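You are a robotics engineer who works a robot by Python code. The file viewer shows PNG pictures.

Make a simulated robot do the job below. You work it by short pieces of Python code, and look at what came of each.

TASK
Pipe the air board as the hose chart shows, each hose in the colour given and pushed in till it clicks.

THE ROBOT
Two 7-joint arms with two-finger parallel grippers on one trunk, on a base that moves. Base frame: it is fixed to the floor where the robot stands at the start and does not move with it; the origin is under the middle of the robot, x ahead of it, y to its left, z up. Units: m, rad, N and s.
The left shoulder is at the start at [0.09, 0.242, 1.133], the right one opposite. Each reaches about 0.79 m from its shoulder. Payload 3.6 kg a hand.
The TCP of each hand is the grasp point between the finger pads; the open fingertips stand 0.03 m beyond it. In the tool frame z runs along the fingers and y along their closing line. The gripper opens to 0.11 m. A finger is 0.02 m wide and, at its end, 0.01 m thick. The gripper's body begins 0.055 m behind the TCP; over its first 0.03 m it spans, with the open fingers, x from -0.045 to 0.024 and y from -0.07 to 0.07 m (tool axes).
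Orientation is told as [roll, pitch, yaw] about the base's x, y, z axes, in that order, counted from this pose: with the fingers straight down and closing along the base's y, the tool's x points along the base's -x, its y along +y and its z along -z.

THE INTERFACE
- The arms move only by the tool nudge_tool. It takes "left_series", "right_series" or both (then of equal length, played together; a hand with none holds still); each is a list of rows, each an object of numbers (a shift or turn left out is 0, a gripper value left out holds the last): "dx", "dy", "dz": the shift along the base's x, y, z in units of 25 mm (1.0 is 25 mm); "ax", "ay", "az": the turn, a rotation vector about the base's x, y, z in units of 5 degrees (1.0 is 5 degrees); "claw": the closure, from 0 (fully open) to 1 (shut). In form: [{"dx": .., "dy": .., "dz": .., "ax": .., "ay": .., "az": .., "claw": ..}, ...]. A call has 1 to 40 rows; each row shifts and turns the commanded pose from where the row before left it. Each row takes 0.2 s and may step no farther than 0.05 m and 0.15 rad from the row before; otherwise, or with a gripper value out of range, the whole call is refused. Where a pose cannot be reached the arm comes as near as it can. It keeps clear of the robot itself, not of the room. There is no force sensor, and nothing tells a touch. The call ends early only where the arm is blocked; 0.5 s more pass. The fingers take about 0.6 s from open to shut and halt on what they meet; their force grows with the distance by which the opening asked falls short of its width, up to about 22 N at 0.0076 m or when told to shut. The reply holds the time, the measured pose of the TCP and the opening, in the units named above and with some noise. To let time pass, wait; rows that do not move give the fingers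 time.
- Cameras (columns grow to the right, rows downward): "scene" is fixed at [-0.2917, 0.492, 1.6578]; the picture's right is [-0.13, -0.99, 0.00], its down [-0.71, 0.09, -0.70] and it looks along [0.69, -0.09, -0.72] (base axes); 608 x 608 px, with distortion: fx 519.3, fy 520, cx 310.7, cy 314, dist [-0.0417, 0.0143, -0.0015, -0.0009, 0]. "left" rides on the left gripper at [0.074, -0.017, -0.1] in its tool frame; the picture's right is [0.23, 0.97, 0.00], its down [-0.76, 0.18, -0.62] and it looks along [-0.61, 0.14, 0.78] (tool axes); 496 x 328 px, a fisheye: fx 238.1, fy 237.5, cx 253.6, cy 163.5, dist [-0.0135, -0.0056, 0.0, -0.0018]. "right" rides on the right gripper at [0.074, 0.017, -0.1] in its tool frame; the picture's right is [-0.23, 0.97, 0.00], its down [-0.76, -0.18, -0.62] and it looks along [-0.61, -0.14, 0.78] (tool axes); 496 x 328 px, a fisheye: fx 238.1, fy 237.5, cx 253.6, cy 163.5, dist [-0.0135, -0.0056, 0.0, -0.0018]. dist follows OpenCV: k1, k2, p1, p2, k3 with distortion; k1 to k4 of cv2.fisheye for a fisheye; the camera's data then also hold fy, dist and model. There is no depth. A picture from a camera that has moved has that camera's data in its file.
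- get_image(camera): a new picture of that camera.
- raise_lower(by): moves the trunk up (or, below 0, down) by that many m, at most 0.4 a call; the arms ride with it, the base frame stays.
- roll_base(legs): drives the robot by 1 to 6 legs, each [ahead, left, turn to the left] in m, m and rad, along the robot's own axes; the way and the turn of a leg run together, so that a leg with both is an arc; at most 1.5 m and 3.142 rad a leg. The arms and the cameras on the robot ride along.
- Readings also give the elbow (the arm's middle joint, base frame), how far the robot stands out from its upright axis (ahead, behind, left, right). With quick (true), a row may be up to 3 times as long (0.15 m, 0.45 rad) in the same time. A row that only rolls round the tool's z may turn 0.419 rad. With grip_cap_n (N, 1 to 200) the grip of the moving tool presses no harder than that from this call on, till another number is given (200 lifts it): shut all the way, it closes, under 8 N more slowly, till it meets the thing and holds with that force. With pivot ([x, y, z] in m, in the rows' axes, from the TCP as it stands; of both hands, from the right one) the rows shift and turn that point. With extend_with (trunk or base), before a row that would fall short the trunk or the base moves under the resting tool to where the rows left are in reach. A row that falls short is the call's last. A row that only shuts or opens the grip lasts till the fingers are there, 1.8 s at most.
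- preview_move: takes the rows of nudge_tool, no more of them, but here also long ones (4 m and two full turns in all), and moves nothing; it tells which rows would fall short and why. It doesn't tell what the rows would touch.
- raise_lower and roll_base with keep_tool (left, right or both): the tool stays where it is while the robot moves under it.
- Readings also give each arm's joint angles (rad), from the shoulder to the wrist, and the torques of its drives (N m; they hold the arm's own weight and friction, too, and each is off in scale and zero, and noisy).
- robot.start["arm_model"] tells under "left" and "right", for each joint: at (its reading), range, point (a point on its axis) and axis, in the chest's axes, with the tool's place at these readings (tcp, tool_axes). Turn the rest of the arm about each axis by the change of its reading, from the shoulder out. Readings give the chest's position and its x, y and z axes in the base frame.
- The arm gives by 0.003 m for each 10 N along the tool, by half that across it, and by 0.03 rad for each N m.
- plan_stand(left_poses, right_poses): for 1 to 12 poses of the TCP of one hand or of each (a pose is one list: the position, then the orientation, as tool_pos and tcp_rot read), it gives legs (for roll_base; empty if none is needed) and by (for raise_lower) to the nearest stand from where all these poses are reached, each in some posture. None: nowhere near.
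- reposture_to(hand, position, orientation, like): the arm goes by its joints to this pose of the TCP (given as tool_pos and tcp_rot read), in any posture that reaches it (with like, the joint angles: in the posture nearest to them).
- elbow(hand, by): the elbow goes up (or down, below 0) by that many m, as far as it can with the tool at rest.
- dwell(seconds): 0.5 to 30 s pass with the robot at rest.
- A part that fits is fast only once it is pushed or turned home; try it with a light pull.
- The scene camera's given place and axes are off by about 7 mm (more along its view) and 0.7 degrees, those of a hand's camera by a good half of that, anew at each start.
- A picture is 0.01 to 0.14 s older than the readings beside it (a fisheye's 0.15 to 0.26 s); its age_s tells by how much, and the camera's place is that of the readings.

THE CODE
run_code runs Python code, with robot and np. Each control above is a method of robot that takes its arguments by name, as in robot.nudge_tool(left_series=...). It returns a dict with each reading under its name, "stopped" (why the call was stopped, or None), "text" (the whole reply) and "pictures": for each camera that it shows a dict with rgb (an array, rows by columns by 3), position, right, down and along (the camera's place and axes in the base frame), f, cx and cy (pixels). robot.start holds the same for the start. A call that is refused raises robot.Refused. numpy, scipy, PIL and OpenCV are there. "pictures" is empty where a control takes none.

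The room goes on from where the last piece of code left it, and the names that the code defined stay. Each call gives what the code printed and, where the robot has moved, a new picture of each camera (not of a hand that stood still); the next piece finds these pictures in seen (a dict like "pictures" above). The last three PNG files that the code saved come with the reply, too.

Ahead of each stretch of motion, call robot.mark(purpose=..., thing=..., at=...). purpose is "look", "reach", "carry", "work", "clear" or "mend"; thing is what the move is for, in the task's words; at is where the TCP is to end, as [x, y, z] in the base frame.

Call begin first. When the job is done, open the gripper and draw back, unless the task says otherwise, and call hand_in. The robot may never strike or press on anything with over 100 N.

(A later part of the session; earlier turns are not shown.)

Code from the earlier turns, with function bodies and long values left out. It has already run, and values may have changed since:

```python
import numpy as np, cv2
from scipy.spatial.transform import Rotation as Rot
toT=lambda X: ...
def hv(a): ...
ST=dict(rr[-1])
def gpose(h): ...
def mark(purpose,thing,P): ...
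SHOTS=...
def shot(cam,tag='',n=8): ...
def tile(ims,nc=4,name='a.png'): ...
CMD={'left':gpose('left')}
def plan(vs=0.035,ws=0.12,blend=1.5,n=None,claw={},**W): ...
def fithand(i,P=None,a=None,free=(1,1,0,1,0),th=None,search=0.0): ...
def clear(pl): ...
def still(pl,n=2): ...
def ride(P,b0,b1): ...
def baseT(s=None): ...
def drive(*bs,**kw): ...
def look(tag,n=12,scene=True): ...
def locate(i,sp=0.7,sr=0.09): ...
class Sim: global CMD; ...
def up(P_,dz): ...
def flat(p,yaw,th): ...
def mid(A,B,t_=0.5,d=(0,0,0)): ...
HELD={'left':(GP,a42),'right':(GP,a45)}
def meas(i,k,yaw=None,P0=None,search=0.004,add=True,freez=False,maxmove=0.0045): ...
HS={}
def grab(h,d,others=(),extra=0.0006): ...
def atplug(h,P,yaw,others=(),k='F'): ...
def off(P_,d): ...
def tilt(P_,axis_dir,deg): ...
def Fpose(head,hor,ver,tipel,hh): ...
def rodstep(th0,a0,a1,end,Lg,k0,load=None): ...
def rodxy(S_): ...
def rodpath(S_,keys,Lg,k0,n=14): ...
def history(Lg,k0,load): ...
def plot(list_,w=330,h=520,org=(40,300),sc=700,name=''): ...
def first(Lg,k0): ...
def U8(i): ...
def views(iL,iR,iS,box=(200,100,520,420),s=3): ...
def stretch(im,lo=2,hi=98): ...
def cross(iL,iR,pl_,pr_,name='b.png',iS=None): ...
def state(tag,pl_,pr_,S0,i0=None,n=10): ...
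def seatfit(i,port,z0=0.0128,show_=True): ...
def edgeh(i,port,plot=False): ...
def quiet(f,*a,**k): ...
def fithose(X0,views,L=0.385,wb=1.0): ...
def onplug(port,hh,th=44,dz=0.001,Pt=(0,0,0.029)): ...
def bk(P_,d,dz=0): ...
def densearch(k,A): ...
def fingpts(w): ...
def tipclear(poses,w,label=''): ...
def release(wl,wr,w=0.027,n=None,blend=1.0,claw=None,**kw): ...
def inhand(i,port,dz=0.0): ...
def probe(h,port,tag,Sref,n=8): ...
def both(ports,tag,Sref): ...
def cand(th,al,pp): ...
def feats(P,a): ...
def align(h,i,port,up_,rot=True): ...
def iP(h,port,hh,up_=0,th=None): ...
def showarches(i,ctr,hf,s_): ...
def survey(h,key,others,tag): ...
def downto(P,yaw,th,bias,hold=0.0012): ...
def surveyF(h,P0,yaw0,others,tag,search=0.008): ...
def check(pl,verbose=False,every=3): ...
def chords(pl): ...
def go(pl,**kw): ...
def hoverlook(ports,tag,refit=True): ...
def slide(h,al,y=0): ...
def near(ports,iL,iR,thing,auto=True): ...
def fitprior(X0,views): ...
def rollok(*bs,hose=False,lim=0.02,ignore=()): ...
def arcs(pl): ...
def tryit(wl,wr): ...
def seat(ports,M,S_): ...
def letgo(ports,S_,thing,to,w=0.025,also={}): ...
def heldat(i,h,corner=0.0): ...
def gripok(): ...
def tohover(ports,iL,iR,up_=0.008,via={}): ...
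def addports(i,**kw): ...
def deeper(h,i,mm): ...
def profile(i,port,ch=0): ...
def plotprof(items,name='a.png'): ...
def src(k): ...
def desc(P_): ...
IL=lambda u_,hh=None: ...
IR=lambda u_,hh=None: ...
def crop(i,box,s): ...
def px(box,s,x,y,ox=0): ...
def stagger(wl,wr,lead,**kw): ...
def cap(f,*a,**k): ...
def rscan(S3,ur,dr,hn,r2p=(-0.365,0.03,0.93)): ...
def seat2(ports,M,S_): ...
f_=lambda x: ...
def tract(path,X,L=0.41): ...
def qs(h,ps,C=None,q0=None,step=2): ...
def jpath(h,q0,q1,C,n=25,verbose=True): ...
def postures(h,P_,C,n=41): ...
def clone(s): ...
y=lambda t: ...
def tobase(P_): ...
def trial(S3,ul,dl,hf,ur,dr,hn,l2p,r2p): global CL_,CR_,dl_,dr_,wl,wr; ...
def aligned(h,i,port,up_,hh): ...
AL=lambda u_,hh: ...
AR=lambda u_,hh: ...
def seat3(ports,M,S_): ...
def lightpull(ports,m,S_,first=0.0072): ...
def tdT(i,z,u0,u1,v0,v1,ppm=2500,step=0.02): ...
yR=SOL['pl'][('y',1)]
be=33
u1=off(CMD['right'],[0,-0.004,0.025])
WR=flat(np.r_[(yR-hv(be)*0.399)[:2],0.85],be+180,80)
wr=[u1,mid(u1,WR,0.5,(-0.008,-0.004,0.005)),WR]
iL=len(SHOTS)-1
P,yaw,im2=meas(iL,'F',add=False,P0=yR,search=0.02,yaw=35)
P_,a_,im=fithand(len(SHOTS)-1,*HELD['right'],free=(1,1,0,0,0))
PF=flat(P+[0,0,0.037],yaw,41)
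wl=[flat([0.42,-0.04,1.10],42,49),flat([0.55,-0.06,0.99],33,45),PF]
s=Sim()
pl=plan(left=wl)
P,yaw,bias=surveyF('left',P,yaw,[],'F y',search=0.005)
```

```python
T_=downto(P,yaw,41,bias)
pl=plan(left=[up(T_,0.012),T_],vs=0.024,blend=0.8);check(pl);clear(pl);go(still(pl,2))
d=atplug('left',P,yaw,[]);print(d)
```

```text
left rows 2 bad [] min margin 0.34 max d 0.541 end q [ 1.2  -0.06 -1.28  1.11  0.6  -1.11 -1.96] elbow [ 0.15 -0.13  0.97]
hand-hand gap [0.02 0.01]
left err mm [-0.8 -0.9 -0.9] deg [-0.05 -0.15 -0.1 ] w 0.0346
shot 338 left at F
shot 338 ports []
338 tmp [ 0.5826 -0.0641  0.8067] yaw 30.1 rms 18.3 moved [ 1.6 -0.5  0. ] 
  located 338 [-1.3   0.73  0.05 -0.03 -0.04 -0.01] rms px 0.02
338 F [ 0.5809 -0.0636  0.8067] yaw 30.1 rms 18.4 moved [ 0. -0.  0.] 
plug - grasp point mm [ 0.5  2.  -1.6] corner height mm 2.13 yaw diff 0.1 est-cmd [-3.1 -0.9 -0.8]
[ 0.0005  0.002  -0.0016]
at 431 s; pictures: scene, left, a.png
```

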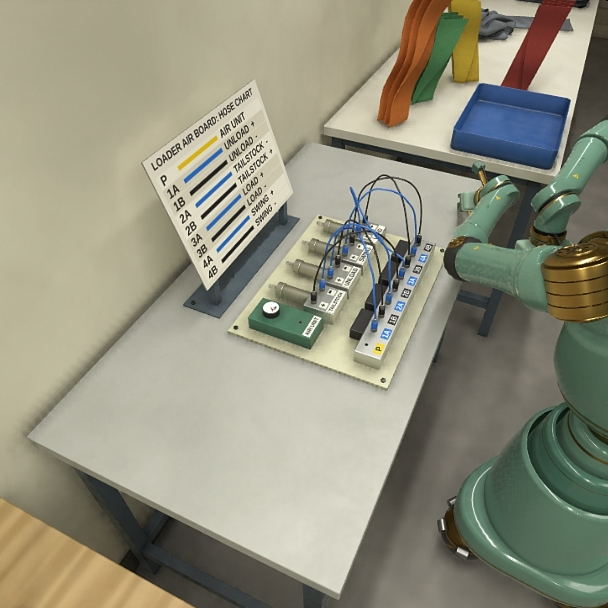

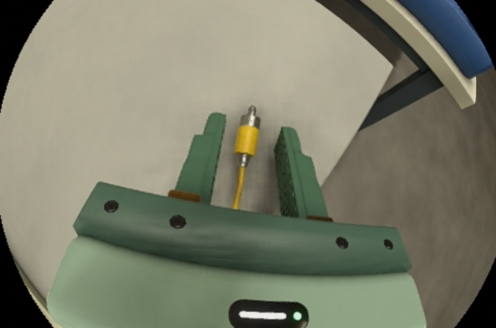

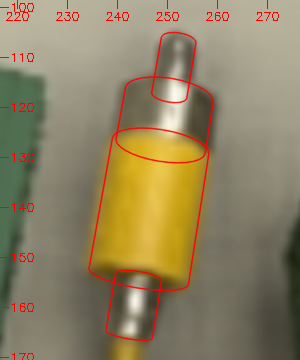

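```python
import inspect
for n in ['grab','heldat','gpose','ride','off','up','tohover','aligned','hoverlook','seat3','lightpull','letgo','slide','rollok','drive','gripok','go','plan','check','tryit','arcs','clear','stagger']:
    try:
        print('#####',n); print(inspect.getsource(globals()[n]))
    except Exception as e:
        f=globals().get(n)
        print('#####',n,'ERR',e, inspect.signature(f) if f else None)
```

```text
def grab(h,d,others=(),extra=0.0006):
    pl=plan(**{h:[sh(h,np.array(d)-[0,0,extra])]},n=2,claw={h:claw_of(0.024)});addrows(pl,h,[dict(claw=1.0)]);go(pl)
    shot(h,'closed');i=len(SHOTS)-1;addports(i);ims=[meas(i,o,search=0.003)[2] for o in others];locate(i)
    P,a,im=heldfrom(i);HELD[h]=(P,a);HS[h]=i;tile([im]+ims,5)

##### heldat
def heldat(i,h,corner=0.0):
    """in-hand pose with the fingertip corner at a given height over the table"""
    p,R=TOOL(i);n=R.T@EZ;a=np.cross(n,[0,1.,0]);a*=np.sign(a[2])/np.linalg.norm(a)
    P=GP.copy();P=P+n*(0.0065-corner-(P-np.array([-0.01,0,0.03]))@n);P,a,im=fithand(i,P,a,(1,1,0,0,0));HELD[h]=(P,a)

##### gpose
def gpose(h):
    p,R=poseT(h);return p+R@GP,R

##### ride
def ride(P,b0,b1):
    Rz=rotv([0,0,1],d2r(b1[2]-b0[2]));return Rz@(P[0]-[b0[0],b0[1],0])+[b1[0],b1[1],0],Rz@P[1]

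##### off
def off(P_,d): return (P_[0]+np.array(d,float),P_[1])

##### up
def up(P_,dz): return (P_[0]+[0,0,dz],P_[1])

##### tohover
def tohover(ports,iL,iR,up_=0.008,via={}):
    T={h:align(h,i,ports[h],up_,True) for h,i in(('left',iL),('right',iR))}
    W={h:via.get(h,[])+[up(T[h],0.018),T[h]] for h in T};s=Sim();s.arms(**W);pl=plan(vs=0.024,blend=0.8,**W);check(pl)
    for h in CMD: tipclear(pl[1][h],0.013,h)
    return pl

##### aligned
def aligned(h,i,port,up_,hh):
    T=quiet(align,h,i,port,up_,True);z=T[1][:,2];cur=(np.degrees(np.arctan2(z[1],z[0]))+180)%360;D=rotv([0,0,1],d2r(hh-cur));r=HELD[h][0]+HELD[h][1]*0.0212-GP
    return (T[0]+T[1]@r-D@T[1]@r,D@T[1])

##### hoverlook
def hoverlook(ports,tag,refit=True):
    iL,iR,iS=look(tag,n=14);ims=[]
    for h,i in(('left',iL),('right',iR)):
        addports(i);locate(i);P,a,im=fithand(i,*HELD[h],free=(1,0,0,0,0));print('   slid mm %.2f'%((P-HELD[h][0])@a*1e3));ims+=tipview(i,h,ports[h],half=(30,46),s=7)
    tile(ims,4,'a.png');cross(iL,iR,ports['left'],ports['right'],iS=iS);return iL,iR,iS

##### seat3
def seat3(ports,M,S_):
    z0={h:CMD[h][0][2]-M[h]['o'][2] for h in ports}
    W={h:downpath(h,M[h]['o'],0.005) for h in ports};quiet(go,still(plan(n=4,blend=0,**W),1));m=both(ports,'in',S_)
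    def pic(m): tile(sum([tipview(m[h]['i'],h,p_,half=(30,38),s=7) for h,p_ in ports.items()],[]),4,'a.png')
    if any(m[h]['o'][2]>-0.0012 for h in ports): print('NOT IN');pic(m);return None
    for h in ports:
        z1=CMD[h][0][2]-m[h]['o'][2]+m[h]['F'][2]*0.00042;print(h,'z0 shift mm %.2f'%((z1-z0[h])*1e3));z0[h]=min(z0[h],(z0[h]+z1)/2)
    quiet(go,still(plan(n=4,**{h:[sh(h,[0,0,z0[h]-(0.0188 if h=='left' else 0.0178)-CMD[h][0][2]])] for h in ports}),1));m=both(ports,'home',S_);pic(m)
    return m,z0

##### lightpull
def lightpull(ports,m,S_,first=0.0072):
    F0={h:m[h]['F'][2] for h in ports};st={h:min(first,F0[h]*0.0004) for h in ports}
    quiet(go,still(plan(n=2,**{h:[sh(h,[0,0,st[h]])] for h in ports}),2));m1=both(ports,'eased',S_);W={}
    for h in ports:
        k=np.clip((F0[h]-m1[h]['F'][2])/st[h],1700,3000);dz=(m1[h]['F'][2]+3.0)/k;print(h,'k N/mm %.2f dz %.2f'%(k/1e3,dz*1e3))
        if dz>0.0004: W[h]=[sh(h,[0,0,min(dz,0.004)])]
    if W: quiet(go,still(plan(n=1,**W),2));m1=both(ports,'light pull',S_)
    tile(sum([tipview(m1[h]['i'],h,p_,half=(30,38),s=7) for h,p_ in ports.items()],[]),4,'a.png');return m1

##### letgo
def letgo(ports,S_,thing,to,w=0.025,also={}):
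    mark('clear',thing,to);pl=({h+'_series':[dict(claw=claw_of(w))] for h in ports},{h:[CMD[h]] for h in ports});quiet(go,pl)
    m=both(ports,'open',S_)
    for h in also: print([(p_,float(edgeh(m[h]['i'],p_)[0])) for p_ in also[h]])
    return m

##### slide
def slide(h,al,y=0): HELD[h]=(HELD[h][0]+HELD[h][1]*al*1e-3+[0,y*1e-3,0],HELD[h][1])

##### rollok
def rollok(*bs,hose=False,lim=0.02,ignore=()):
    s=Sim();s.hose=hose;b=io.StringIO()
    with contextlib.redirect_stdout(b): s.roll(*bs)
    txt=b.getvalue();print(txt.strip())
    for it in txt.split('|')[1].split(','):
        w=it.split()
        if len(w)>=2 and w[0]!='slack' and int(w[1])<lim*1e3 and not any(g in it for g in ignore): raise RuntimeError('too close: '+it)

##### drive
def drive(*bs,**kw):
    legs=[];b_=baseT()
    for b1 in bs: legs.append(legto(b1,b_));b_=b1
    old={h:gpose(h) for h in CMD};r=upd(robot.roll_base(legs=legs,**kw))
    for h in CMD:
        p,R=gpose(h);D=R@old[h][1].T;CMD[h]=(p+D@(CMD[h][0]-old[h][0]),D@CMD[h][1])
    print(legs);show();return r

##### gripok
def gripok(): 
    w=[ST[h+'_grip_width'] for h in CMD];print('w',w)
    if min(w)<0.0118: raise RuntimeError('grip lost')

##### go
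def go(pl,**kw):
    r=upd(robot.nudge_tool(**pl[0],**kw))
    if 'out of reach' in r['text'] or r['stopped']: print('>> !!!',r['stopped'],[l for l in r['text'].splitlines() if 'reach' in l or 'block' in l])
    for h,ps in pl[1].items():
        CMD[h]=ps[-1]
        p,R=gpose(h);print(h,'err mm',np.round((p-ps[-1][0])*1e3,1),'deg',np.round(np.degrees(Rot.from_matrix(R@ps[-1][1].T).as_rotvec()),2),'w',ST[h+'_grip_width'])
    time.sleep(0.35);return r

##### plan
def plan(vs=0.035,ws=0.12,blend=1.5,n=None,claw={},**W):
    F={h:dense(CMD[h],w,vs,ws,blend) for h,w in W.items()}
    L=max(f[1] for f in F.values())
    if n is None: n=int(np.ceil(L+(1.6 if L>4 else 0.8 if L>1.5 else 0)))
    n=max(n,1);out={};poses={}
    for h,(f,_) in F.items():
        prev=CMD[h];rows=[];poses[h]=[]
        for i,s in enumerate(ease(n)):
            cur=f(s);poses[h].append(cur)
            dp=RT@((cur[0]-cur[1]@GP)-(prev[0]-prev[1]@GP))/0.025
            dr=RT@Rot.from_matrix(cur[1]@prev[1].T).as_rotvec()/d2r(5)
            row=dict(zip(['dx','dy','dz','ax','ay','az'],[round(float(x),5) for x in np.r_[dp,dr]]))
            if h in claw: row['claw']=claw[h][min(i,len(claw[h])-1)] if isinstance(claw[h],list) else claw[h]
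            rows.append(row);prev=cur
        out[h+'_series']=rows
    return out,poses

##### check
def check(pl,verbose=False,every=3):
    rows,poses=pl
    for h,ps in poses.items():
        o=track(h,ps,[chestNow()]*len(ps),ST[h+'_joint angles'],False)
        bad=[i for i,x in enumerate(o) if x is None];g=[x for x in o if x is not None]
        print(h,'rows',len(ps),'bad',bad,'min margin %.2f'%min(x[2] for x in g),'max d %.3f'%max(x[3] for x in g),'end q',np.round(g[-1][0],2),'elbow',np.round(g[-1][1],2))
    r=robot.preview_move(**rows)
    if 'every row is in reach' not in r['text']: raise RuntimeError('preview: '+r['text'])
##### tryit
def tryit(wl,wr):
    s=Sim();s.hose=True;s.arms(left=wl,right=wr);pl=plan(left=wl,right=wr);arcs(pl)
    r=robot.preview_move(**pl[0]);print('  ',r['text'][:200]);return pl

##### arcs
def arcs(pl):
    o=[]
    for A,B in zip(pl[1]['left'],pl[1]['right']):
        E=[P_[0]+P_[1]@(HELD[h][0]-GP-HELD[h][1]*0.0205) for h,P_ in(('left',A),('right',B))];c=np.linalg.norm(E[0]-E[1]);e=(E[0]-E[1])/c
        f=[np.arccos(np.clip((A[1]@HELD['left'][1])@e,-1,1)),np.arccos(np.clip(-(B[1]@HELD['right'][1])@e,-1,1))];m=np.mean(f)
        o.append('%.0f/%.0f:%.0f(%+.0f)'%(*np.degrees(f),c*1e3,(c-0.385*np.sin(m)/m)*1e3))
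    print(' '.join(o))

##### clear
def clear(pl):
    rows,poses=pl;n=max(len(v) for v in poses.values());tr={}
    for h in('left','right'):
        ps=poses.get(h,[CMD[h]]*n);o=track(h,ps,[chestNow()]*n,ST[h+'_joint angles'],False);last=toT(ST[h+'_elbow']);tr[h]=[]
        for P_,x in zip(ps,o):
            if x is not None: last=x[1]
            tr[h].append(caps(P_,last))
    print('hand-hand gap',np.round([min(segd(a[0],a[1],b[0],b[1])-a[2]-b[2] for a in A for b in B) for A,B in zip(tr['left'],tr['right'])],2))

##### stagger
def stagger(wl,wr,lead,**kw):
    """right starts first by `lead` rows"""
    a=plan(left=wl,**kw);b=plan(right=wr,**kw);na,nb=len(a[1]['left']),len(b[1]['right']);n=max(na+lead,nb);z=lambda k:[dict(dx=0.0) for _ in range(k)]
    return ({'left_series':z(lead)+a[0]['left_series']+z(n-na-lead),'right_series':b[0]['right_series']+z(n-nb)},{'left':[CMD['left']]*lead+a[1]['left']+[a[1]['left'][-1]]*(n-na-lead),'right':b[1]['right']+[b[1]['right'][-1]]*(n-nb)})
at 431 s; pictures: none, as the robot has not moved
```

```python
print(np.round(np.array(d)*1e3,1), ST['left_grip_width'], ST['right_grip_width'])
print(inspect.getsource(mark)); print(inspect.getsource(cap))
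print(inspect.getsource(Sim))
grab('left',d+hv(30)*0.0004,[],extra=0.001)
```

```text
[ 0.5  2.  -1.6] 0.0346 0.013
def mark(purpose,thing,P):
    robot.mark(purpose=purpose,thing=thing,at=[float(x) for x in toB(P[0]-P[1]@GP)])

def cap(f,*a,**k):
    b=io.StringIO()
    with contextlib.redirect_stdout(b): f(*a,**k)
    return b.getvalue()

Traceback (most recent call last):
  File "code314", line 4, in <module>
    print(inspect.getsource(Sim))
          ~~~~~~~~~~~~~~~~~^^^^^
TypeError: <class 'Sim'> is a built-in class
at 431 s; pictures: none, as the robot has not moved
```

```python
grab('left',d+hv(30)*0.0004,[],extra=0.001)
```

```text
left err mm [-1.  -0.2 -1.4] deg [-0.23 -0.05 -0.29] w 0.0124
shot 339 left closed
shot 339 ports []
shot 339 in hand P [-3.27  0.14 27.07] theta 41.1 side 0.0 rms 23.3
   corner height mm -0.50 tip y 0.14
at 432 s; pictures: scene, left, a.png
```

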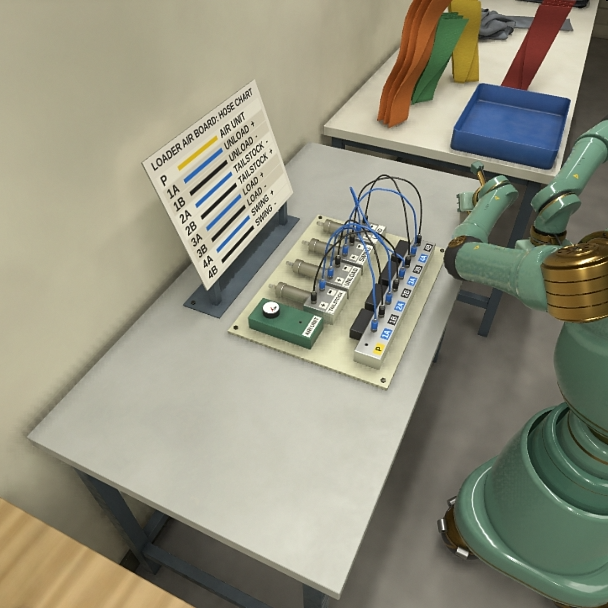

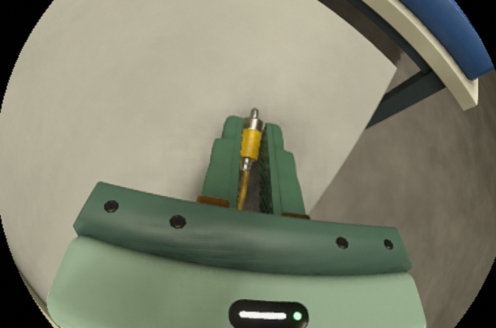

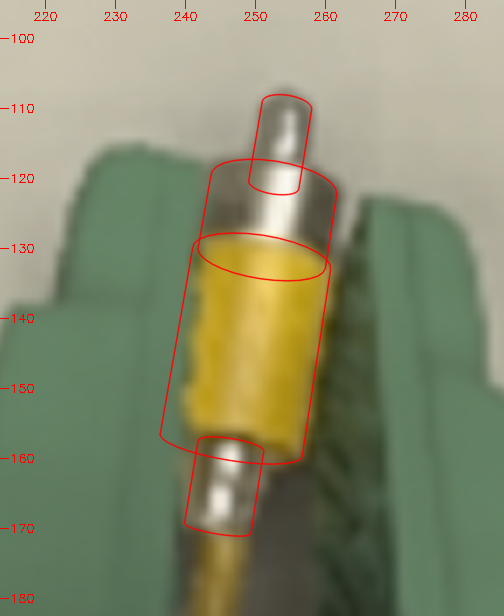

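```python
i=HS['left'];heldat(i,'left',0.0)
print(HELD)
for h in CMD:
    print(h,'cmd-gpose mm',np.round((CMD[h][0]-gpose(h)[0])*1e3,2))
ports={'left':'AIR','right':'P'}; HF,HN=148,283
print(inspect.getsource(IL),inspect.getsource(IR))
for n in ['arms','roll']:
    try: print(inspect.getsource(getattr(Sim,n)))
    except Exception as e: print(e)
print(baseT(),CMD, ST['left_joint angles'],ST['right_joint angles'])
```

```text
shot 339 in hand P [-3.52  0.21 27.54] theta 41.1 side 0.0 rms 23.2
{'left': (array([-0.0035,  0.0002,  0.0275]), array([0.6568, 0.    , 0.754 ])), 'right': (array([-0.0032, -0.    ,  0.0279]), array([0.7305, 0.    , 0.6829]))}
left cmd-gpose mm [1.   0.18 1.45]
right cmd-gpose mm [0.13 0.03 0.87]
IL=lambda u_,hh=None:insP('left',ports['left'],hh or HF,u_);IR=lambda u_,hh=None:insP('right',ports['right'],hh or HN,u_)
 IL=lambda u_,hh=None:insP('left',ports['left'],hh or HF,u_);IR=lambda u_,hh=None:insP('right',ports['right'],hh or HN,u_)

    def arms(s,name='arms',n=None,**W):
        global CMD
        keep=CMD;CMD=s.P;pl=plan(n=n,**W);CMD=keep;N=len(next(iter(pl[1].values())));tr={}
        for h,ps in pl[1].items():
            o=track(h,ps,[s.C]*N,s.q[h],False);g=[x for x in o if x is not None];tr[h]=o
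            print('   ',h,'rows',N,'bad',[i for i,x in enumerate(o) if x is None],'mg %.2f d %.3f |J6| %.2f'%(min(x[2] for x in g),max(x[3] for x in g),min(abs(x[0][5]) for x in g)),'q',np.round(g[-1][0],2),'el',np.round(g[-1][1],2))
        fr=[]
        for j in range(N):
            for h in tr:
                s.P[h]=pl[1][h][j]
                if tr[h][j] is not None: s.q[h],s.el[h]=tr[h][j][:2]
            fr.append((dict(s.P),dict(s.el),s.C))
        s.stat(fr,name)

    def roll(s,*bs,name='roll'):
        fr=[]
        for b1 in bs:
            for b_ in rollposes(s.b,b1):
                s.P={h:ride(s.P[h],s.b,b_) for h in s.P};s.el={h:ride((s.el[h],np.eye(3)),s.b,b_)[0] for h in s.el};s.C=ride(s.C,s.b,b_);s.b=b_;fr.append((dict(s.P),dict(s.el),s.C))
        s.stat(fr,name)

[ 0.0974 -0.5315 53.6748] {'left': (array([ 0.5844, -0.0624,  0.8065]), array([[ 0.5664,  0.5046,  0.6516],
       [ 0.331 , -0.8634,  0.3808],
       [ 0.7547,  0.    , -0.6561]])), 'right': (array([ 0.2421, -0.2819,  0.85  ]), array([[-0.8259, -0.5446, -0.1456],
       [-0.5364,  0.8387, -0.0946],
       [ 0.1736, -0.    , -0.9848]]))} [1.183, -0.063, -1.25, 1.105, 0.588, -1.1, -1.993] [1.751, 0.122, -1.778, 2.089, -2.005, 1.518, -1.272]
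at 432 s; pictures: none, as the robot has not moved
```

```python
keepCMD=dict(CMD)
for h in CMD:
    CMD[h]=(gpose(h)[0],CMD[h][1]) if h=='left' else CMD[h]
S2=tuple(baseT());S3=(-0.35,-0.425,35)
def via(A,B,f,p):
    M_=mid(A,B,f) if False else None
    from scipy.spatial.transform import Slerp
    R=Slerp([0,1],Rot.from_matrix([A[1],B[1]]))(f).as_matrix()
    return (np.array(p,float),R)
def build(hn,pr1,pr2,pl1=(0.47,0.03,1.0),pl2=(0.35,0.09,1.09),offR=(0,-0.04,0),fl=(0.5,0.78),fr=(0.55,0.8)):
    CL_=ride(IL(0.225),S3,S2);CR_=ride(off(IR(0.17,hn),offR),S3,S2)
    wl=[up(CMD['left'],0.025),via(CMD['left'],CL_,fl[0],pl1),via(CMD['left'],CL_,fl[1],pl2),CL_]
    wr=[up(CMD['right'],0.008),via(CMD['right'],CR_,fr[0],pr1),via(CMD['right'],CR_,fr[1],pr2),CR_]
    return wl,wr
for hn,a,b in[(283,(0.26,-0.19,0.96),(0.255,-0.135,1.01)),(278,(0.285,-0.18,0.96),(0.275,-0.125,1.01)),(278,(0.30,-0.18,0.95),(0.285,-0.125,1.0))]:
    print('---',hn,a,b)
    wl,wr=build(hn,a,b);print(np.round(wl[-1][0],3),np.round(wr[-1][0],3))
    try: pl=tryit(wl,wr)
    except Exception as e: print(e)
```

```text
--- 283 (0.26, -0.19, 0.96) (0.255, -0.135, 1.01)
[0.198 0.113 1.09 ] [ 0.257 -0.066  1.035]
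    left rows 25 bad [] mg 0.34 d 0.539 |J6| 1.14 q [ 1.48  0.96 -0.68  1.45  2.47 -2.01  0.  ] el [-0.13 -0.02  1.1 ]
    right rows 25 bad [] mg 0.34 d 0.401 |J6| 0.77 q [ 2.11  0.23 -1.75  1.88 -1.97  0.77 -2.67] el [ 0.56 -0.39  1.23]
arms | larm 34 arch2A@15, rtor 17 @6, L-R 28 @0, hose 14 table@0, slack 178 @0
8/41:368(-5) 5/41:362(-12) 4/42:353(-21) 7/43:345(-28) 11/44:336(-34) 15/46:328(-39) 20/47:321(-42) 25/48:314(-45) 31/49:308(-48) 36/50:302(-49) 41/51:296(-49) 47/51:291(-48) 52/52:285(-49) 57/53:278(-51) 63/54:270(-52) 68/54:263(-53) 74/55:257(-51) 80/56:253(-48) 85/57:247(-46) 90/59:235(-50) 94/62:220(-56) 98/65:208(-59) 102/69:200(-57) 105/72:198(-51) 106/74:198(-47)
   right hand would fall short: row 7, 8, 9 (row 7: the arm would meet the robot's body; short by 0.006 m and 0.052 rad; another posture of the arm reaches the last pose; with extend_with the robot looks
--- 278 (0.285, -0.18, 0.96) (0.275, -0.125, 1.01)
[0.198 0.113 1.09 ] [ 0.257 -0.066  1.035]
    left rows 25 bad [] mg 0.34 d 0.539 |J6| 1.14 q [ 1.48  0.96 -0.68  1.45  2.47 -2.01  0.  ] el [-0.13 -0.02  1.1 ]
    right rows 25 bad [] mg 0.36 d 0.395 |J6| 0.84 q [ 2.12  0.22 -1.75  1.91 -2.09  0.84 -2.5 ] el [ 0.55 -0.39  1.23]
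arms | larm 34 arch2A@15, rtor 25 @4, L-R 28 @0, hose 14 table@0, slack 181 @0
8/41:367(-6) 5/41:360(-14) 4/42:350(-25) 6/43:339(-34) 10/45:329(-42) 15/46:319(-49) 20/47:309(-55) 25/48:300(-60) 30/49:292(-64) 35/49:284(-67) 41/50:277(-69) 46/51:270(-70) 52/51:263(-72) 57/52:255(-74) 63/52:248(-75) 69/53:243(-74) 74/54:238(-71) 80/55:235(-66) 86/56:232(-62) 91/58:223(-63) 95/62:212(-64) 99/65:203(-63) 102/69:199(-58) 105/72:197(-52) 106/74:198(-47)
   every row is in reach
--- 278 (0.3, -0.18, 0.95) (0.285, -0.125, 1.0)
[0.198 0.113 1.09 ] [ 0.257 -0.066  1.035]
    left rows 25 bad [] mg 0.34 d 0.539 |J6| 1.14 q [ 1.48  0.96 -0.68  1.45  2.47 -2.01  0.  ] el [-0.13 -0.02  1.1 ]
    right rows 25 bad [] mg 0.35 d 0.395 |J6| 0.78 q [ 2.16  0.21 -1.79  1.91 -2.07  0.78 -2.46] el [ 0.55 -0.39  1.24]
arms | larm 34 arch2A@15, rtor 28 @2, L-R 28 @0, hose 14 table@0, slack 183 @0
8/41:367(-6) 5/41:359(-15) 4/42:348(-27) 6/43:336(-37) 10/44:325(-46) 15/45:314(-54) 20/46:304(-61) 25/46:294(-66) 30/47:285(-71) 36/48:277(-75) 42/48:270(-77) 47/48:263(-79) 53/49:256(-80) 59/49:249(-82) 65/50:243(-81) 71/50:239(-78) 77/51:236(-74) 83/52:235(-68) 88/54:232(-62) 93/56:224(-61) 96/60:214(-63) 100/64:205(-61) 103/68:200(-57) 105/72:198(-51) 106/74:198(-47)
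   every row is in reach
at 432 s; pictures: scene
```

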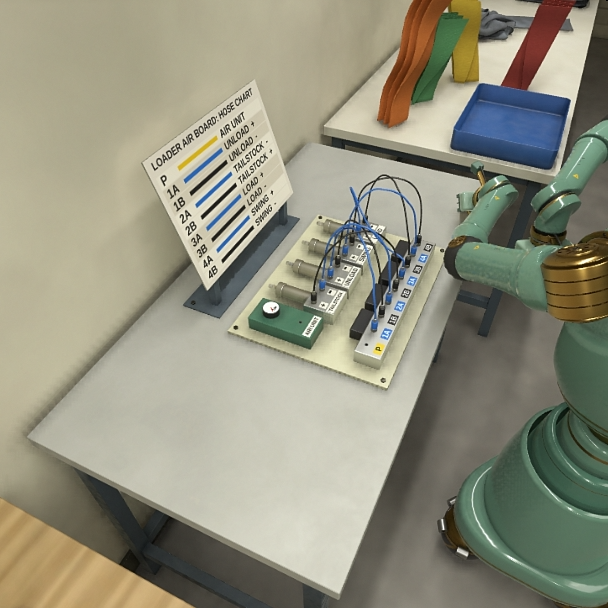

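```python
def full(hn,a,b,**k):
    wl,wr=build(hn,a,b,**k)
    s=Sim();s.hose=True;s.arms(left=wl,right=wr);pl=plan(left=wl,right=wr);arcs(pl)
    r=robot.preview_move(**pl[0]);print('  ',r['text'][:160])
    s.roll(S3)
    s.arms('desc',left=[IL(0.07),IL(0.026),IL(0.008)],right=[off(IR(0.07,hn),(0,-0.01,0)),IR(0.026,hn),IR(0.008,hn)])
    return pl,wl,wr
for hn,a,b,k in[(278,(0.28,-0.195,0.96),(0.268,-0.135,1.01),dict(pl1=(0.485,0.04,1.01),pl2=(0.36,0.10,1.10))),
                (280,(0.28,-0.195,0.96),(0.268,-0.135,1.015),dict(pl1=(0.49,0.045,1.01),pl2=(0.37,0.105,1.10)))]:
    print('---',hn,a,b,k)
    try: full(hn,a,b,**k)
    except Exception as e: print(e)
```

```text
--- 278 (0.28, -0.195, 0.96) (0.268, -0.135, 1.01) {'pl1': (0.485, 0.04, 1.01), 'pl2': (0.36, 0.1, 1.1)}
    left rows 25 bad [] mg 0.34 d 0.539 |J6| 1.14 q [ 1.45  0.95 -0.64  1.45  2.46 -2.05  0.02] el [-0.12 -0.01  1.09]
    right rows 25 bad [] mg 0.31 d 0.395 |J6| 0.84 q [ 2.12  0.22 -1.75  1.91 -2.09  0.84 -2.5 ] el [ 0.55 -0.39  1.23]
arms | larm 45 arch2A@15, rtor 20 @5, L-R 28 @0, hose 14 table@0, slack 179 @0
8/41:368(-5) 5/41:362(-13) 3/42:354(-21) 6/43:346(-28) 10/44:338(-33) 15/45:331(-37) 20/46:324(-40) 25/47:318(-42) 31/47:312(-44) 36/48:308(-44) 41/49:303(-43) 47/50:300(-41) 53/50:295(-40) 58/51:287(-42) 63/52:280(-43) 69/53:274(-43) 75/54:268(-41) 81/55:264(-38) 86/56:258(-35) 91/58:245(-40) 95/61:228(-48) 99/65:214(-53) 103/69:204(-53) 105/72:199(-50) 106/74:198(-47)
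   every row is in reach
roll | slack 193 @0
    left rows 8 bad [] mg 0.42 d 0.484 |J6| 1.64 q [ 0.86  0.89 -0.47  1.49  2.08 -1.64 -0.44] el [-0.43  0.1   0.98]
    right rows 8 bad [] mg 0.35 d 0.443 |J6| 0.73 q [ 1.73  0.08 -1.88  1.68 -2.51  0.73 -2.39] el [ 0.12 -0.39  1.11]
desc | lhand 30 gauge@7, rhand 17 arch1A@7, hose 41 arch1A@7, slack 195 @0
--- 280 (0.28, -0.195, 0.96) (0.268, -0.135, 1.015) {'pl1': (0.49, 0.045, 1.01), 'pl2': (0.37, 0.105, 1.1)}
    left rows 25 bad [] mg 0.34 d 0.539 |J6| 1.14 q [ 1.45  0.95 -0.64  1.45  2.46 -2.05  0.02] el [-0.12 -0.01  1.09]
    right rows 25 bad [] mg 0.31 d 0.397 |J6| 0.81 q [ 2.12  0.22 -1.75  1.9  -2.05  0.81 -2.56] el [ 0.56 -0.39  1.23]
arms | larm 51 arch2A@15, rtor 20 @5, L-R 28 @0, hose 14 table@0, slack 176 @18
8/41:368(-5) 5/41:362(-12) 3/42:355(-21) 6/43:347(-26) 11/44:340(-31) 15/45:333(-34) 20/45:327(-37) 26/46:322(-38) 31/47:317(-39) 36/48:313(-38) 42/49:310(-36) 48/49:307(-34) 53/50:302(-33) 59/51:295(-34) 64/52:288(-35) 70/53:281(-34) 75/54:276(-32) 81/55:272(-29) 86/57:264(-28) 90/59:248(-36) 94/62:230(-45) 98/66:215(-51) 102/69:204(-52) 105/72:199(-50) 106/74:198(-47)
   every row is in reach
roll | slack 193 @0
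    left rows 8 bad [] mg 0.42 d 0.484 |J6| 1.64 q [ 0.86  0.89 -0.47  1.49  2.08 -1.64 -0.44] el [-0.43  0.1   0.98]
    right rows 8 bad [] mg 0.41 d 0.446 |J6| 0.70 q [ 1.73  0.08 -1.88  1.67 -2.45  0.7  -2.45] el [ 0.12 -0.39  1.11]
desc | lhand 30 gauge@7, rhand 16 arch1A@7, hose 41 arch1A@7, slack 195 @0
at 432 s; pictures: scene
```

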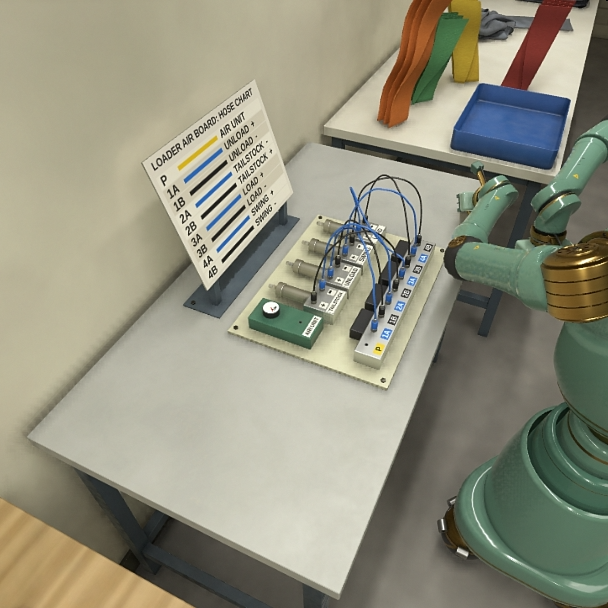

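```python
HN=278
pl,wl,wr=full(278,(0.283,-0.19,0.96),(0.268,-0.135,1.012),pl1=(0.49,0.045,1.01),pl2=(0.365,0.103,1.10))
check(pl)
mark('carry','yellow hose to ports P and AIR UNIT',IR(0.008))
go(pl);gripok()
```

```text
left rows 25 bad [] mg 0.34 d 0.539 |J6| 1.14 q [ 1.45  0.95 -0.64  1.45  2.46 -2.05  0.02] el [-0.12 -0.01  1.09]
    right rows 25 bad [] mg 0.32 d 0.395 |J6| 0.84 q [ 2.12  0.22 -1.75  1.91 -2.09  0.84 -2.5 ] el [ 0.55 -0.39  1.23]
arms | larm 49 arch2A@16, rtor 23 @5, L-R 28 @0, hose 14 table@0, slack 179 @18
8/41:368(-6) 5/41:362(-13) 3/42:354(-21) 6/43:346(-28) 11/44:338(-32) 15/45:331(-36) 20/46:325(-39) 26/46:319(-41) 31/47:314(-42) 36/48:309(-42) 42/49:305(-41) 47/50:302(-39) 53/50:297(-38) 58/51:289(-40) 64/52:282(-41) 69/53:276(-40) 75/54:271(-38) 81/55:267(-34) 86/56:261(-32) 91/59:247(-38) 95/62:230(-46) 99/65:215(-52) 102/69:204(-53) 105/72:199(-50) 106/74:198(-47)
   every row is in reach
roll | slack 193 @0
    left rows 8 bad [] mg 0.42 d 0.484 |J6| 1.64 q [ 0.86  0.89 -0.47  1.49  2.08 -1.64 -0.44] el [-0.43  0.1   0.98]
    right rows 8 bad [] mg 0.35 d 0.443 |J6| 0.73 q [ 1.73  0.08 -1.88  1.68 -2.51  0.73 -2.39] el [ 0.12 -0.39  1.11]
desc | lhand 30 gauge@7, rhand 17 arch1A@7, hose 41 arch1A@7, slack 195 @0
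left rows 25 bad [] min margin 0.34 max d 0.539 end q [ 1.45  0.95 -0.64  1.45  2.46 -2.05  0.02] elbow [-0.12 -0.01  1.09]
right rows 25 bad [] min margin 0.32 max d 0.395 end q [ 2.12  0.22 -1.75  1.91 -2.09  0.84 -2.5 ] elbow [ 0.55 -0.39  1.23]
left err mm [ 1.4 -2.   0.3] deg [0.08 0.13 0.13] w 0.0124
right err mm [-1.7  0.  -0.1] deg [0.22 0.2  0.18] w 0.013
w [0.0124, 0.013]
at 438 s; pictures: scene, right, left
```

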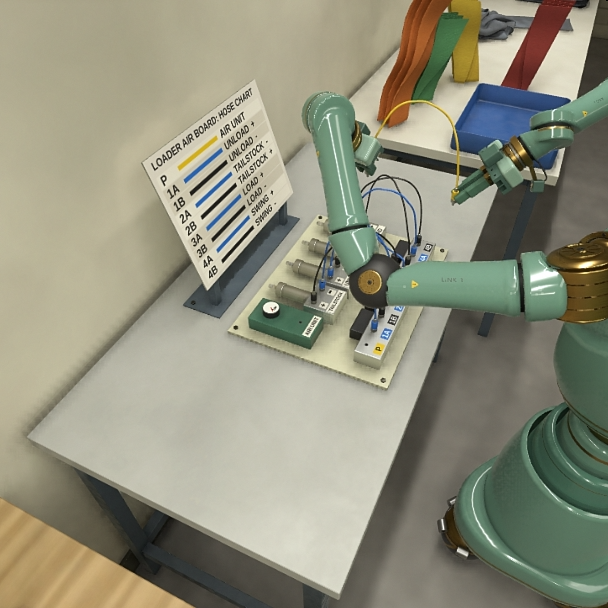

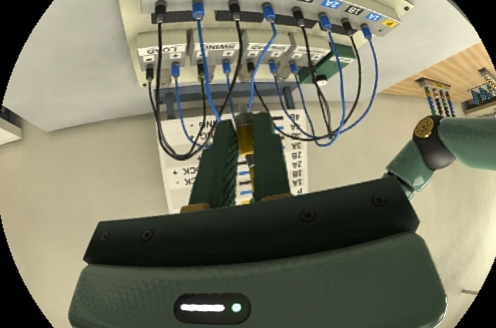

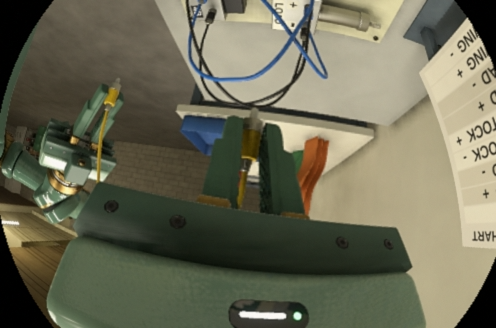

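```python
rollok(S3,hose=True)
drive(S3);gripok()
iL,iR,iS=look('over',n=8)
print(baseT(),[np.round(gpose(h)[0],3) for h in CMD])
ims=[]
for h,i in(('left',iL),('right',iR)):
    P,a,im=fithand(i,*HELD[h],free=(1,0,0,0,0));print(h,'slid mm %.2f'%((P-HELD[h][0])@a*1e3));ims.append(im)
tile(ims,2)
```

```text
roll | slack 193 @0
[[-0.24667216513199192, 0.39052729917070644, -0.3259364101862446]]
left G [-0.0372  0.1486  1.089 ] z [ 0.554 -0.349 -0.756] x [-0.638  0.405 -0.655] w 0.0124 q [ 1.33  0.81 -0.35  1.47  2.45 -2.32  0.22] el [-0.35  0.13  1.06]
right G [-0.0425 -0.0369  1.0347] z [-0.101  0.727 -0.679] x [ 0.091 -0.673 -0.734] w 0.013 q [ 2.05  0.23 -1.68  1.92 -2.15  0.92 -2.55] el [ 0.14 -0.44  1.21]
base [-0.3397 -0.4255 34.6759] chest [-0.281 -0.384  1.133] t 441.2
w [0.0124, 0.013]
shot 340 left over
shot 341 right over
shot 342 scene over
[-0.3397 -0.4255 34.6759] [array([-0.037,  0.149,  1.089]), array([-0.042, -0.037,  1.035])]
shot 340 in hand P [-3.66  0.21 27.39] theta 41.1 side 0.0 rms 22.0
left slid mm -0.20
shot 341 in hand P [-2.72  0.   28.32] theta 46.9 side 0.0 rms 22.8
right slid mm 0.62
at 441 s; pictures: scene, right, left, a.png
```

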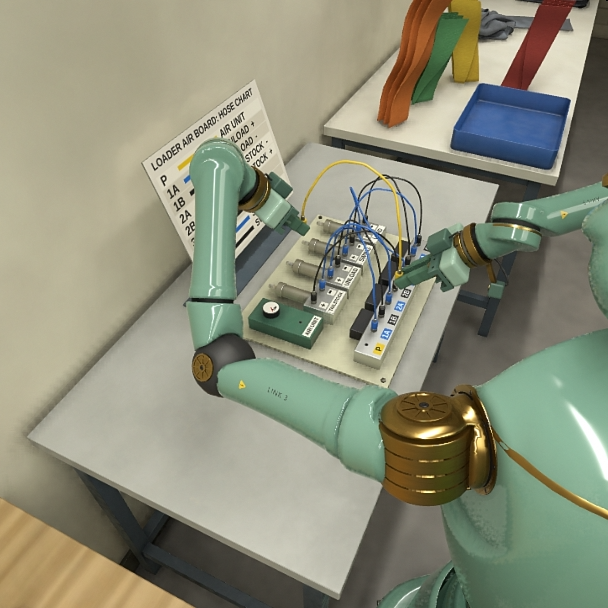

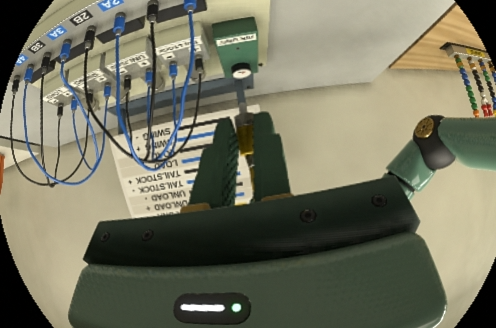

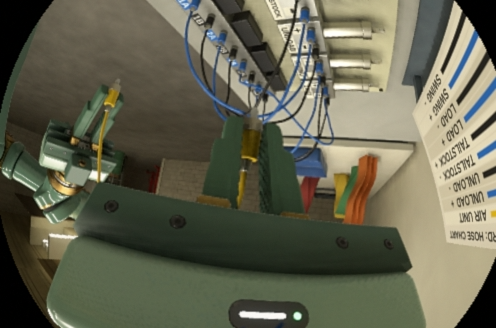

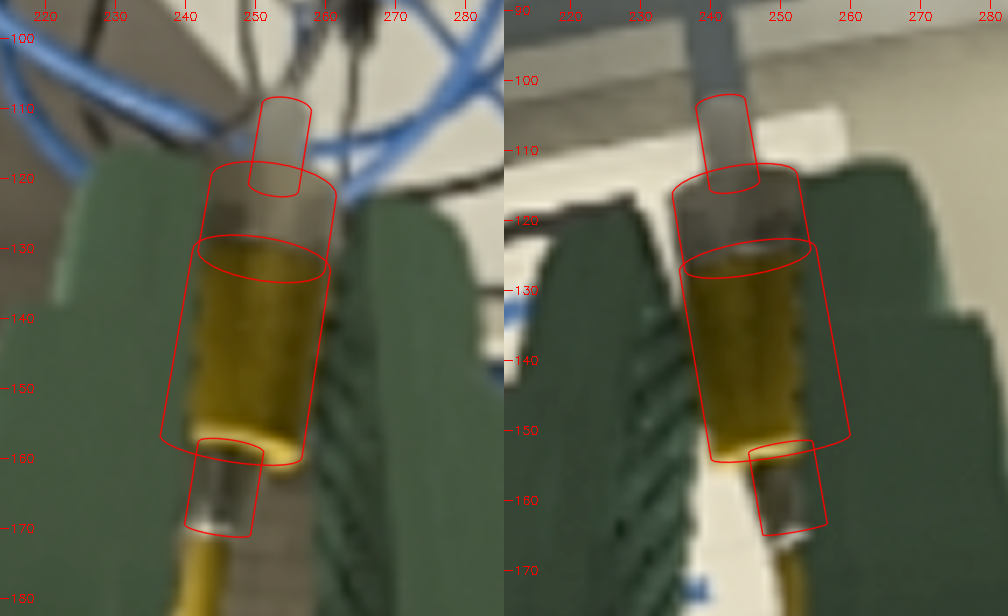

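```python
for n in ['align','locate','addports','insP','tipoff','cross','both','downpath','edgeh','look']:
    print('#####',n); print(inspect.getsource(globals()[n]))
for i in (iL,iR):
    addports(i);locate(i)
```

```text
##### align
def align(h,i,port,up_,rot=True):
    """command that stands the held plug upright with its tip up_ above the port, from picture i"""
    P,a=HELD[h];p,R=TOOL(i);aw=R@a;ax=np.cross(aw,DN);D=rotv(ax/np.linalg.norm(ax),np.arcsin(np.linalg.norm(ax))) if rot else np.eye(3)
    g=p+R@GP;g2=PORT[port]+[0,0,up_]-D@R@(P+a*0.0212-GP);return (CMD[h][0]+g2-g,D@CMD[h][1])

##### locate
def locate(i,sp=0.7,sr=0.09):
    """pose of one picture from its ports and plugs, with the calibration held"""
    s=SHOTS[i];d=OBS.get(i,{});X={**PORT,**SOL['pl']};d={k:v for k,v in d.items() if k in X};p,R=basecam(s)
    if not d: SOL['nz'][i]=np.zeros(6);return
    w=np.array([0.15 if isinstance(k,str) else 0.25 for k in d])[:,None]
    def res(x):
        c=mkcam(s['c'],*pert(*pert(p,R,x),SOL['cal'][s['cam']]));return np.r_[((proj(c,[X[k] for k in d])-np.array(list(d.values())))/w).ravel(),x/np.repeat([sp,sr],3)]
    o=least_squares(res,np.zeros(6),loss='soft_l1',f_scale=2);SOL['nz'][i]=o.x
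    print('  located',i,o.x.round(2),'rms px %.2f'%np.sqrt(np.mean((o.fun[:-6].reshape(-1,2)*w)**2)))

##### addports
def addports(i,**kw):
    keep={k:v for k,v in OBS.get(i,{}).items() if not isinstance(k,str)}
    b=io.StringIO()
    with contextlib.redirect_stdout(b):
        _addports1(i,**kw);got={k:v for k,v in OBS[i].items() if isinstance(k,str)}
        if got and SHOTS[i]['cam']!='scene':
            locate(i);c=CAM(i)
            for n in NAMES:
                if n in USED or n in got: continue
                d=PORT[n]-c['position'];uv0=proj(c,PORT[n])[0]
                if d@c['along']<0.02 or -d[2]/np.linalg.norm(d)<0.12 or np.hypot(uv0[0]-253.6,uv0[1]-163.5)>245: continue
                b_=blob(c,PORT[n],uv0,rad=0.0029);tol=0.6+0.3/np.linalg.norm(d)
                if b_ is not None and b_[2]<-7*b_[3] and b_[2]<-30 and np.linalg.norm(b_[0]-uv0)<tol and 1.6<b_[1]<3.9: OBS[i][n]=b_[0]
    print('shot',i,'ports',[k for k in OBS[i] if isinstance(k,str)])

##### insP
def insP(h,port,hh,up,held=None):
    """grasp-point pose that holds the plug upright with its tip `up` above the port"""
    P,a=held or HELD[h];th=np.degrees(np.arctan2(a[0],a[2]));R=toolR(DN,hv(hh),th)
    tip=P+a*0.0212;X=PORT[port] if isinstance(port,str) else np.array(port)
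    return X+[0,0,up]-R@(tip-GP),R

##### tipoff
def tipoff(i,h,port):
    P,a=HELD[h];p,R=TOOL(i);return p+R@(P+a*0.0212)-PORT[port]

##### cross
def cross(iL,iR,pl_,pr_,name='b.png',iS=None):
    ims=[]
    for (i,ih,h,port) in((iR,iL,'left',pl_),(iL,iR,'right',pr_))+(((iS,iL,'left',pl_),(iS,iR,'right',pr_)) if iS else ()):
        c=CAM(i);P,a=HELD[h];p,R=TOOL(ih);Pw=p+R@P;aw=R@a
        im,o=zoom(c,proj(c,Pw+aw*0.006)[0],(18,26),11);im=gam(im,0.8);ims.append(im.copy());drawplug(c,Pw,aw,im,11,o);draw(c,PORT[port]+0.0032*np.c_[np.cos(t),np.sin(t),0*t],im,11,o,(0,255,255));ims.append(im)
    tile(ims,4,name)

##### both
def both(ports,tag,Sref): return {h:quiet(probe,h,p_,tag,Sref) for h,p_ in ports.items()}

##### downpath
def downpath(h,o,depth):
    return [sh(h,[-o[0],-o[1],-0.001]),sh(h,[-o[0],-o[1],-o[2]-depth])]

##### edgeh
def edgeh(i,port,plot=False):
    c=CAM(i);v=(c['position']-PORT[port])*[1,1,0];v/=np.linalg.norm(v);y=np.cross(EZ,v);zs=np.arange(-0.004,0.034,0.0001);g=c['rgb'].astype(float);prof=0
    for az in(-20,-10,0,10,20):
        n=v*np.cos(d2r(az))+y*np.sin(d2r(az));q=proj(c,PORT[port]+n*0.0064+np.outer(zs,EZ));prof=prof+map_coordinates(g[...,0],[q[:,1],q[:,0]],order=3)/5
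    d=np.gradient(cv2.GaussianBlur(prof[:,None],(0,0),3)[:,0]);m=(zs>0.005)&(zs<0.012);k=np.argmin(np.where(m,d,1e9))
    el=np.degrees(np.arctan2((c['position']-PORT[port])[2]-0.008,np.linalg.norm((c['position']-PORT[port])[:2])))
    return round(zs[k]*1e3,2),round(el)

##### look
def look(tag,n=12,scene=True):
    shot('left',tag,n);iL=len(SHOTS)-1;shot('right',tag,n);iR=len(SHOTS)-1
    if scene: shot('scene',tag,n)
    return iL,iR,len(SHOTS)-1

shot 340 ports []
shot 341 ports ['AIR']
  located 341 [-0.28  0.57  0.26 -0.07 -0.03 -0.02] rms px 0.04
at 441 s; pictures: none, as the robot has not moved
```

```python
slide('right',0.3);slide('left',-0.1)
TL=aligned('left',iL,'AIR',0.008,HF);TR=aligned('right',iR,'P',0.008,HN)
print(np.round(TL[0]-IL(0.008)[0],4),np.round(TR[0]-IR(0.008)[0],4))
W=dict(left=[up(TL,0.065),up(TL,0.018),TL],right=[off(TR,(0,-0.01,0.062)),up(TR,0.018),TR])
s=Sim();s.hose=True;s.arms(**W);pl=plan(vs=0.026,blend=0.8,**W);check(pl);arcs(pl);clear(pl)
for h in CMD: tipclear(pl[1][h],0.013,h)
print(len(pl[1]['left']))
```

```text
[-0.0004  0.0025 -0.0013] [ 0.0013 -0.0005  0.0004]
    left rows 8 bad [] mg 0.44 d 0.483 |J6| 2.00 q [ 0.74  0.68 -0.09  1.5   2.   -2.   -0.31] el [-0.39  0.07  0.93]
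    right rows 8 bad [] mg 0.36 d 0.442 |J6| 0.71 q [ 1.78  0.05 -1.92  1.69 -2.51  0.71 -2.31] el [ 0.12 -0.38  1.12]
arms | lhand 27 gauge@7, rhand 16 arch1A@7, hose 39 arch1A@7, slack 195 @0
left rows 10 bad [] min margin 0.43 max d 0.484 end q [ 0.73  0.61  0.    1.5   1.98 -2.11 -0.27] elbow [-0.38  0.06  0.92]
right rows 10 bad [] min margin 0.32 max d 0.442 end q [ 1.62  0.09 -1.75  1.69 -2.54  0.86 -2.55] elbow [ 0.13 -0.4   1.08]
106/74:195(-51) 104/76:189(-56) 103/77:182(-63) 101/79:176(-69) 99/81:170(-76) 97/83:164(-82) 94/85:159(-86) 92/88:155(-91) 90/89:153(-92) 89/90:153(-92)
hand-hand gap [0.16 0.16 0.15 0.14 0.14 0.13 0.13 0.12 0.12 0.12]
left fingers: cyl 18@9
right fingers: 1A 20@9, manif 20@9
10
at 441 s; pictures: scene
```

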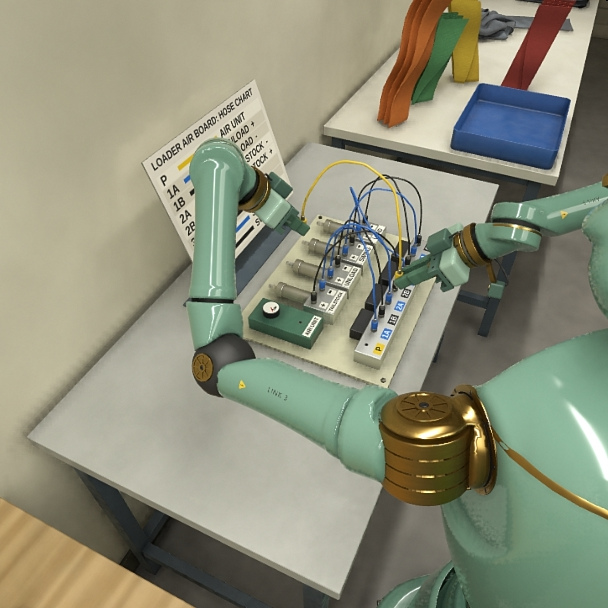

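```python
r=robot.preview_move(**pl[0]);print(r['text']);print([k for k in r])
for j in range(len(SHOTS)-80,len(SHOTS)):
    s_=SHOTS[j]
    if s_['cam']=='left':
        st=s_.get('st') or s_.get('ST')
        if st is None: print(s_.keys());break
        print(j,s_.get('tag'),np.round(toT(st['left_elbow']),3),np.round(toT(st['left_tool_pos']),3) if 'left_tool_pos' in st else '',np.round(st['left_joint angles'],2))
```

```text
every row is in reach
['stopped', 'text', 'every row is in reach', 'pictures']
263 light pull2 [-0.204  0.088  0.962] [0.097 0.168 0.878] [ 1.03  0.41 -0.13  1.06  1.91 -2.22 -0.55]
264 open [-0.202  0.087  0.96 ] [0.096 0.169 0.88 ] [ 1.03  0.42 -0.14  1.07  1.91 -2.22 -0.54]
266 after b [-0.301  0.164  1.038] [-0.008  0.169  0.99 ] [ 1.2   0.9  -0.68  1.92  2.04 -2.5  -1.11]
272 F k4 [-0.555 -0.035  0.978] [-0.418  0.348  0.863] [ 1.21  0.02 -1.05  1.06  0.54 -1.29 -1.84]
274 at F [-0.554 -0.045  0.962] [-0.42   0.338  0.831] [ 1.16  0.01 -1.07  1.05  0.46 -1.27 -1.77]
275 closed [-0.554 -0.045  0.963] [-0.421  0.339  0.828] [ 1.16  0.01 -1.07  1.03  0.46 -1.25 -1.78]
276 k4 arrive [-0.29   0.139  1.01 ] [0.01  0.179 1.015] [ 1.12  0.74 -0.39  1.54  2.52 -2.32 -0.08]
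279 k4 hover [-0.3    0.093  0.939] [0.004 0.169 0.893] [ 0.8   0.62 -0.24  1.55  2.23 -2.22 -0.34]
282 in [-0.292  0.087  0.929] [0.006 0.169 0.882] [ 0.78  0.59 -0.21  1.53  2.21 -2.25 -0.36]
284 home [-0.293  0.083  0.924] [0.005 0.169 0.875] [ 0.76  0.57 -0.18  1.52  2.18 -2.23 -0.4 ]
286 light pull [-0.295  0.084  0.923] [0.004 0.168 0.879] [ 0.76  0.59 -0.21  1.54  2.19 -2.23 -0.37]
288 light pull2 [-0.296  0.085  0.925] [0.004 0.168 0.879] [ 0.77  0.59 -0.21  1.54  2.19 -2.23 -0.38]
290 clear [-0.297  0.088  0.932] [0.006 0.169 0.888] [ 0.78  0.6  -0.22  1.55  2.21 -2.23 -0.36]
291 in [-0.297  0.087  0.931] [0.004 0.168 0.883] [ 0.77  0.6  -0.21  1.54  2.2  -2.22 -0.38]
292 home [-0.298  0.085  0.926] [0.005 0.168 0.878] [ 0.76  0.59 -0.2   1.52  2.19 -2.22 -0.41]
293 light pull [-0.301  0.085  0.927] [0.005 0.168 0.878] [ 0.76  0.59 -0.21  1.54  2.18 -2.21 -0.39]
294 open [-0.301  0.085  0.927] [0.004 0.169 0.877] [ 0.76  0.6  -0.21  1.54  2.19 -2.21 -0.39]
296 pre bb [-0.411  0.121  1.023] [-0.424  0.453  0.863] [ 0.8   1.12 -0.52  1.02  0.91 -1.83 -0.94]
297 at F [-0.378  0.125  1.011] [-0.43   0.468  0.828] [ 0.91  1.01 -0.59  0.77  0.76 -1.64 -1.04]
298 bb closed [-0.378  0.13   1.012] [-0.43   0.468  0.829] [ 0.91  1.01 -0.58  0.76  0.76 -1.64 -1.04]
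299 bb dragged [-0.464  0.089  1.238] [-0.417  0.03   0.832] [-0.05  2.02 -0.82  2.17  2.3  -1.25  0.74]
302 bb N laid [-0.464  0.089  1.238] [-0.417  0.029  0.833] [-0.05  2.02 -0.82  2.17  2.3  -1.25  0.74]
303 bb free [-0.474  0.093  1.221] [-0.245  0.262  0.985] [ 0.06  1.87  0.02  2.15  1.79 -1.76 -0.69]
308 F bb [-0.513  0.014  0.999] [-0.253  0.339  0.865] [ 1.31  0.03 -1.28  1.13  0.71 -1.16 -1.91]
310 at F [-0.49   0.002  0.979] [-0.253  0.331  0.827] [ 1.24 -0.04 -1.3   1.04  0.57 -1.21 -1.73]
311 closed [-0.49   0.005  0.982] [-0.253  0.334  0.827] [ 1.25 -0.04 -1.3   1.03  0.58 -1.2  -1.74]
312 bb arrive [-0.232  0.163  1.065] [0.076 0.168 1.054] [ 1.42  0.68 -0.66  1.29  2.52 -2.22 -0.19]
315 bb hover [-0.227  0.138  0.995] [0.057 0.173 0.893] [ 1.16  0.58 -0.6   1.09  2.41 -2.29 -0.69]
318 in [-0.226  0.134  0.989] [0.057 0.172 0.884] [ 1.14  0.56 -0.56  1.06  2.37 -2.31 -0.7 ]
320 home [-0.226  0.13   0.985] [0.057 0.172 0.878] [ 1.13  0.54 -0.54  1.03  2.36 -2.3  -0.74]
322 eased [-0.226  0.134  0.984] [0.057 0.172 0.879] [ 1.12  0.55 -0.55  1.06  2.36 -2.3  -0.72]
324 light pull [-0.228  0.134  0.982] [0.057 0.172 0.878] [ 1.12  0.56 -0.56  1.07  2.36 -2.3  -0.71]
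326 open [-0.227  0.136  0.984] [0.057 0.173 0.881] [ 1.13  0.56 -0.56  1.07  2.37 -2.31 -0.71]
328 after bb [-0.233  0.17   1.083] [0.049 0.065 1.113] [ 1.5   0.7  -0.77  2.23  1.96 -2.39 -1.27]
334 y far [-0.044 -0.007  1.083] [ 0.259 -0.021  1.112] [ 1.5   0.7  -0.77  2.23  1.96 -2.39 -1.27]
335 y far2 [-0.044 -0.004  1.084] [ 0.259 -0.021  1.112] [ 1.51  0.7  -0.77  2.23  1.96 -2.39 -1.27]
337 F y [ 0.152 -0.118  0.979] [ 0.564 -0.071  0.864] [ 1.23 -0.03 -1.22  1.19  0.69 -1.18 -2.03]
338 at F [ 0.153 -0.129  0.965] [ 0.565 -0.076  0.83 ] [ 1.18 -0.06 -1.25  1.12  0.59 -1.12 -1.98]
339 closed [ 0.149 -0.132  0.966] [ 0.566 -0.072  0.826] [ 1.18 -0.06 -1.25  1.1   0.59 -1.1  -1.99]
340 over [-0.354  0.125  1.061] [-0.055  0.16   1.109] [ 1.33  0.81 -0.35  1.47  2.45 -2.32  0.22]
at 441 s; pictures: scene
```

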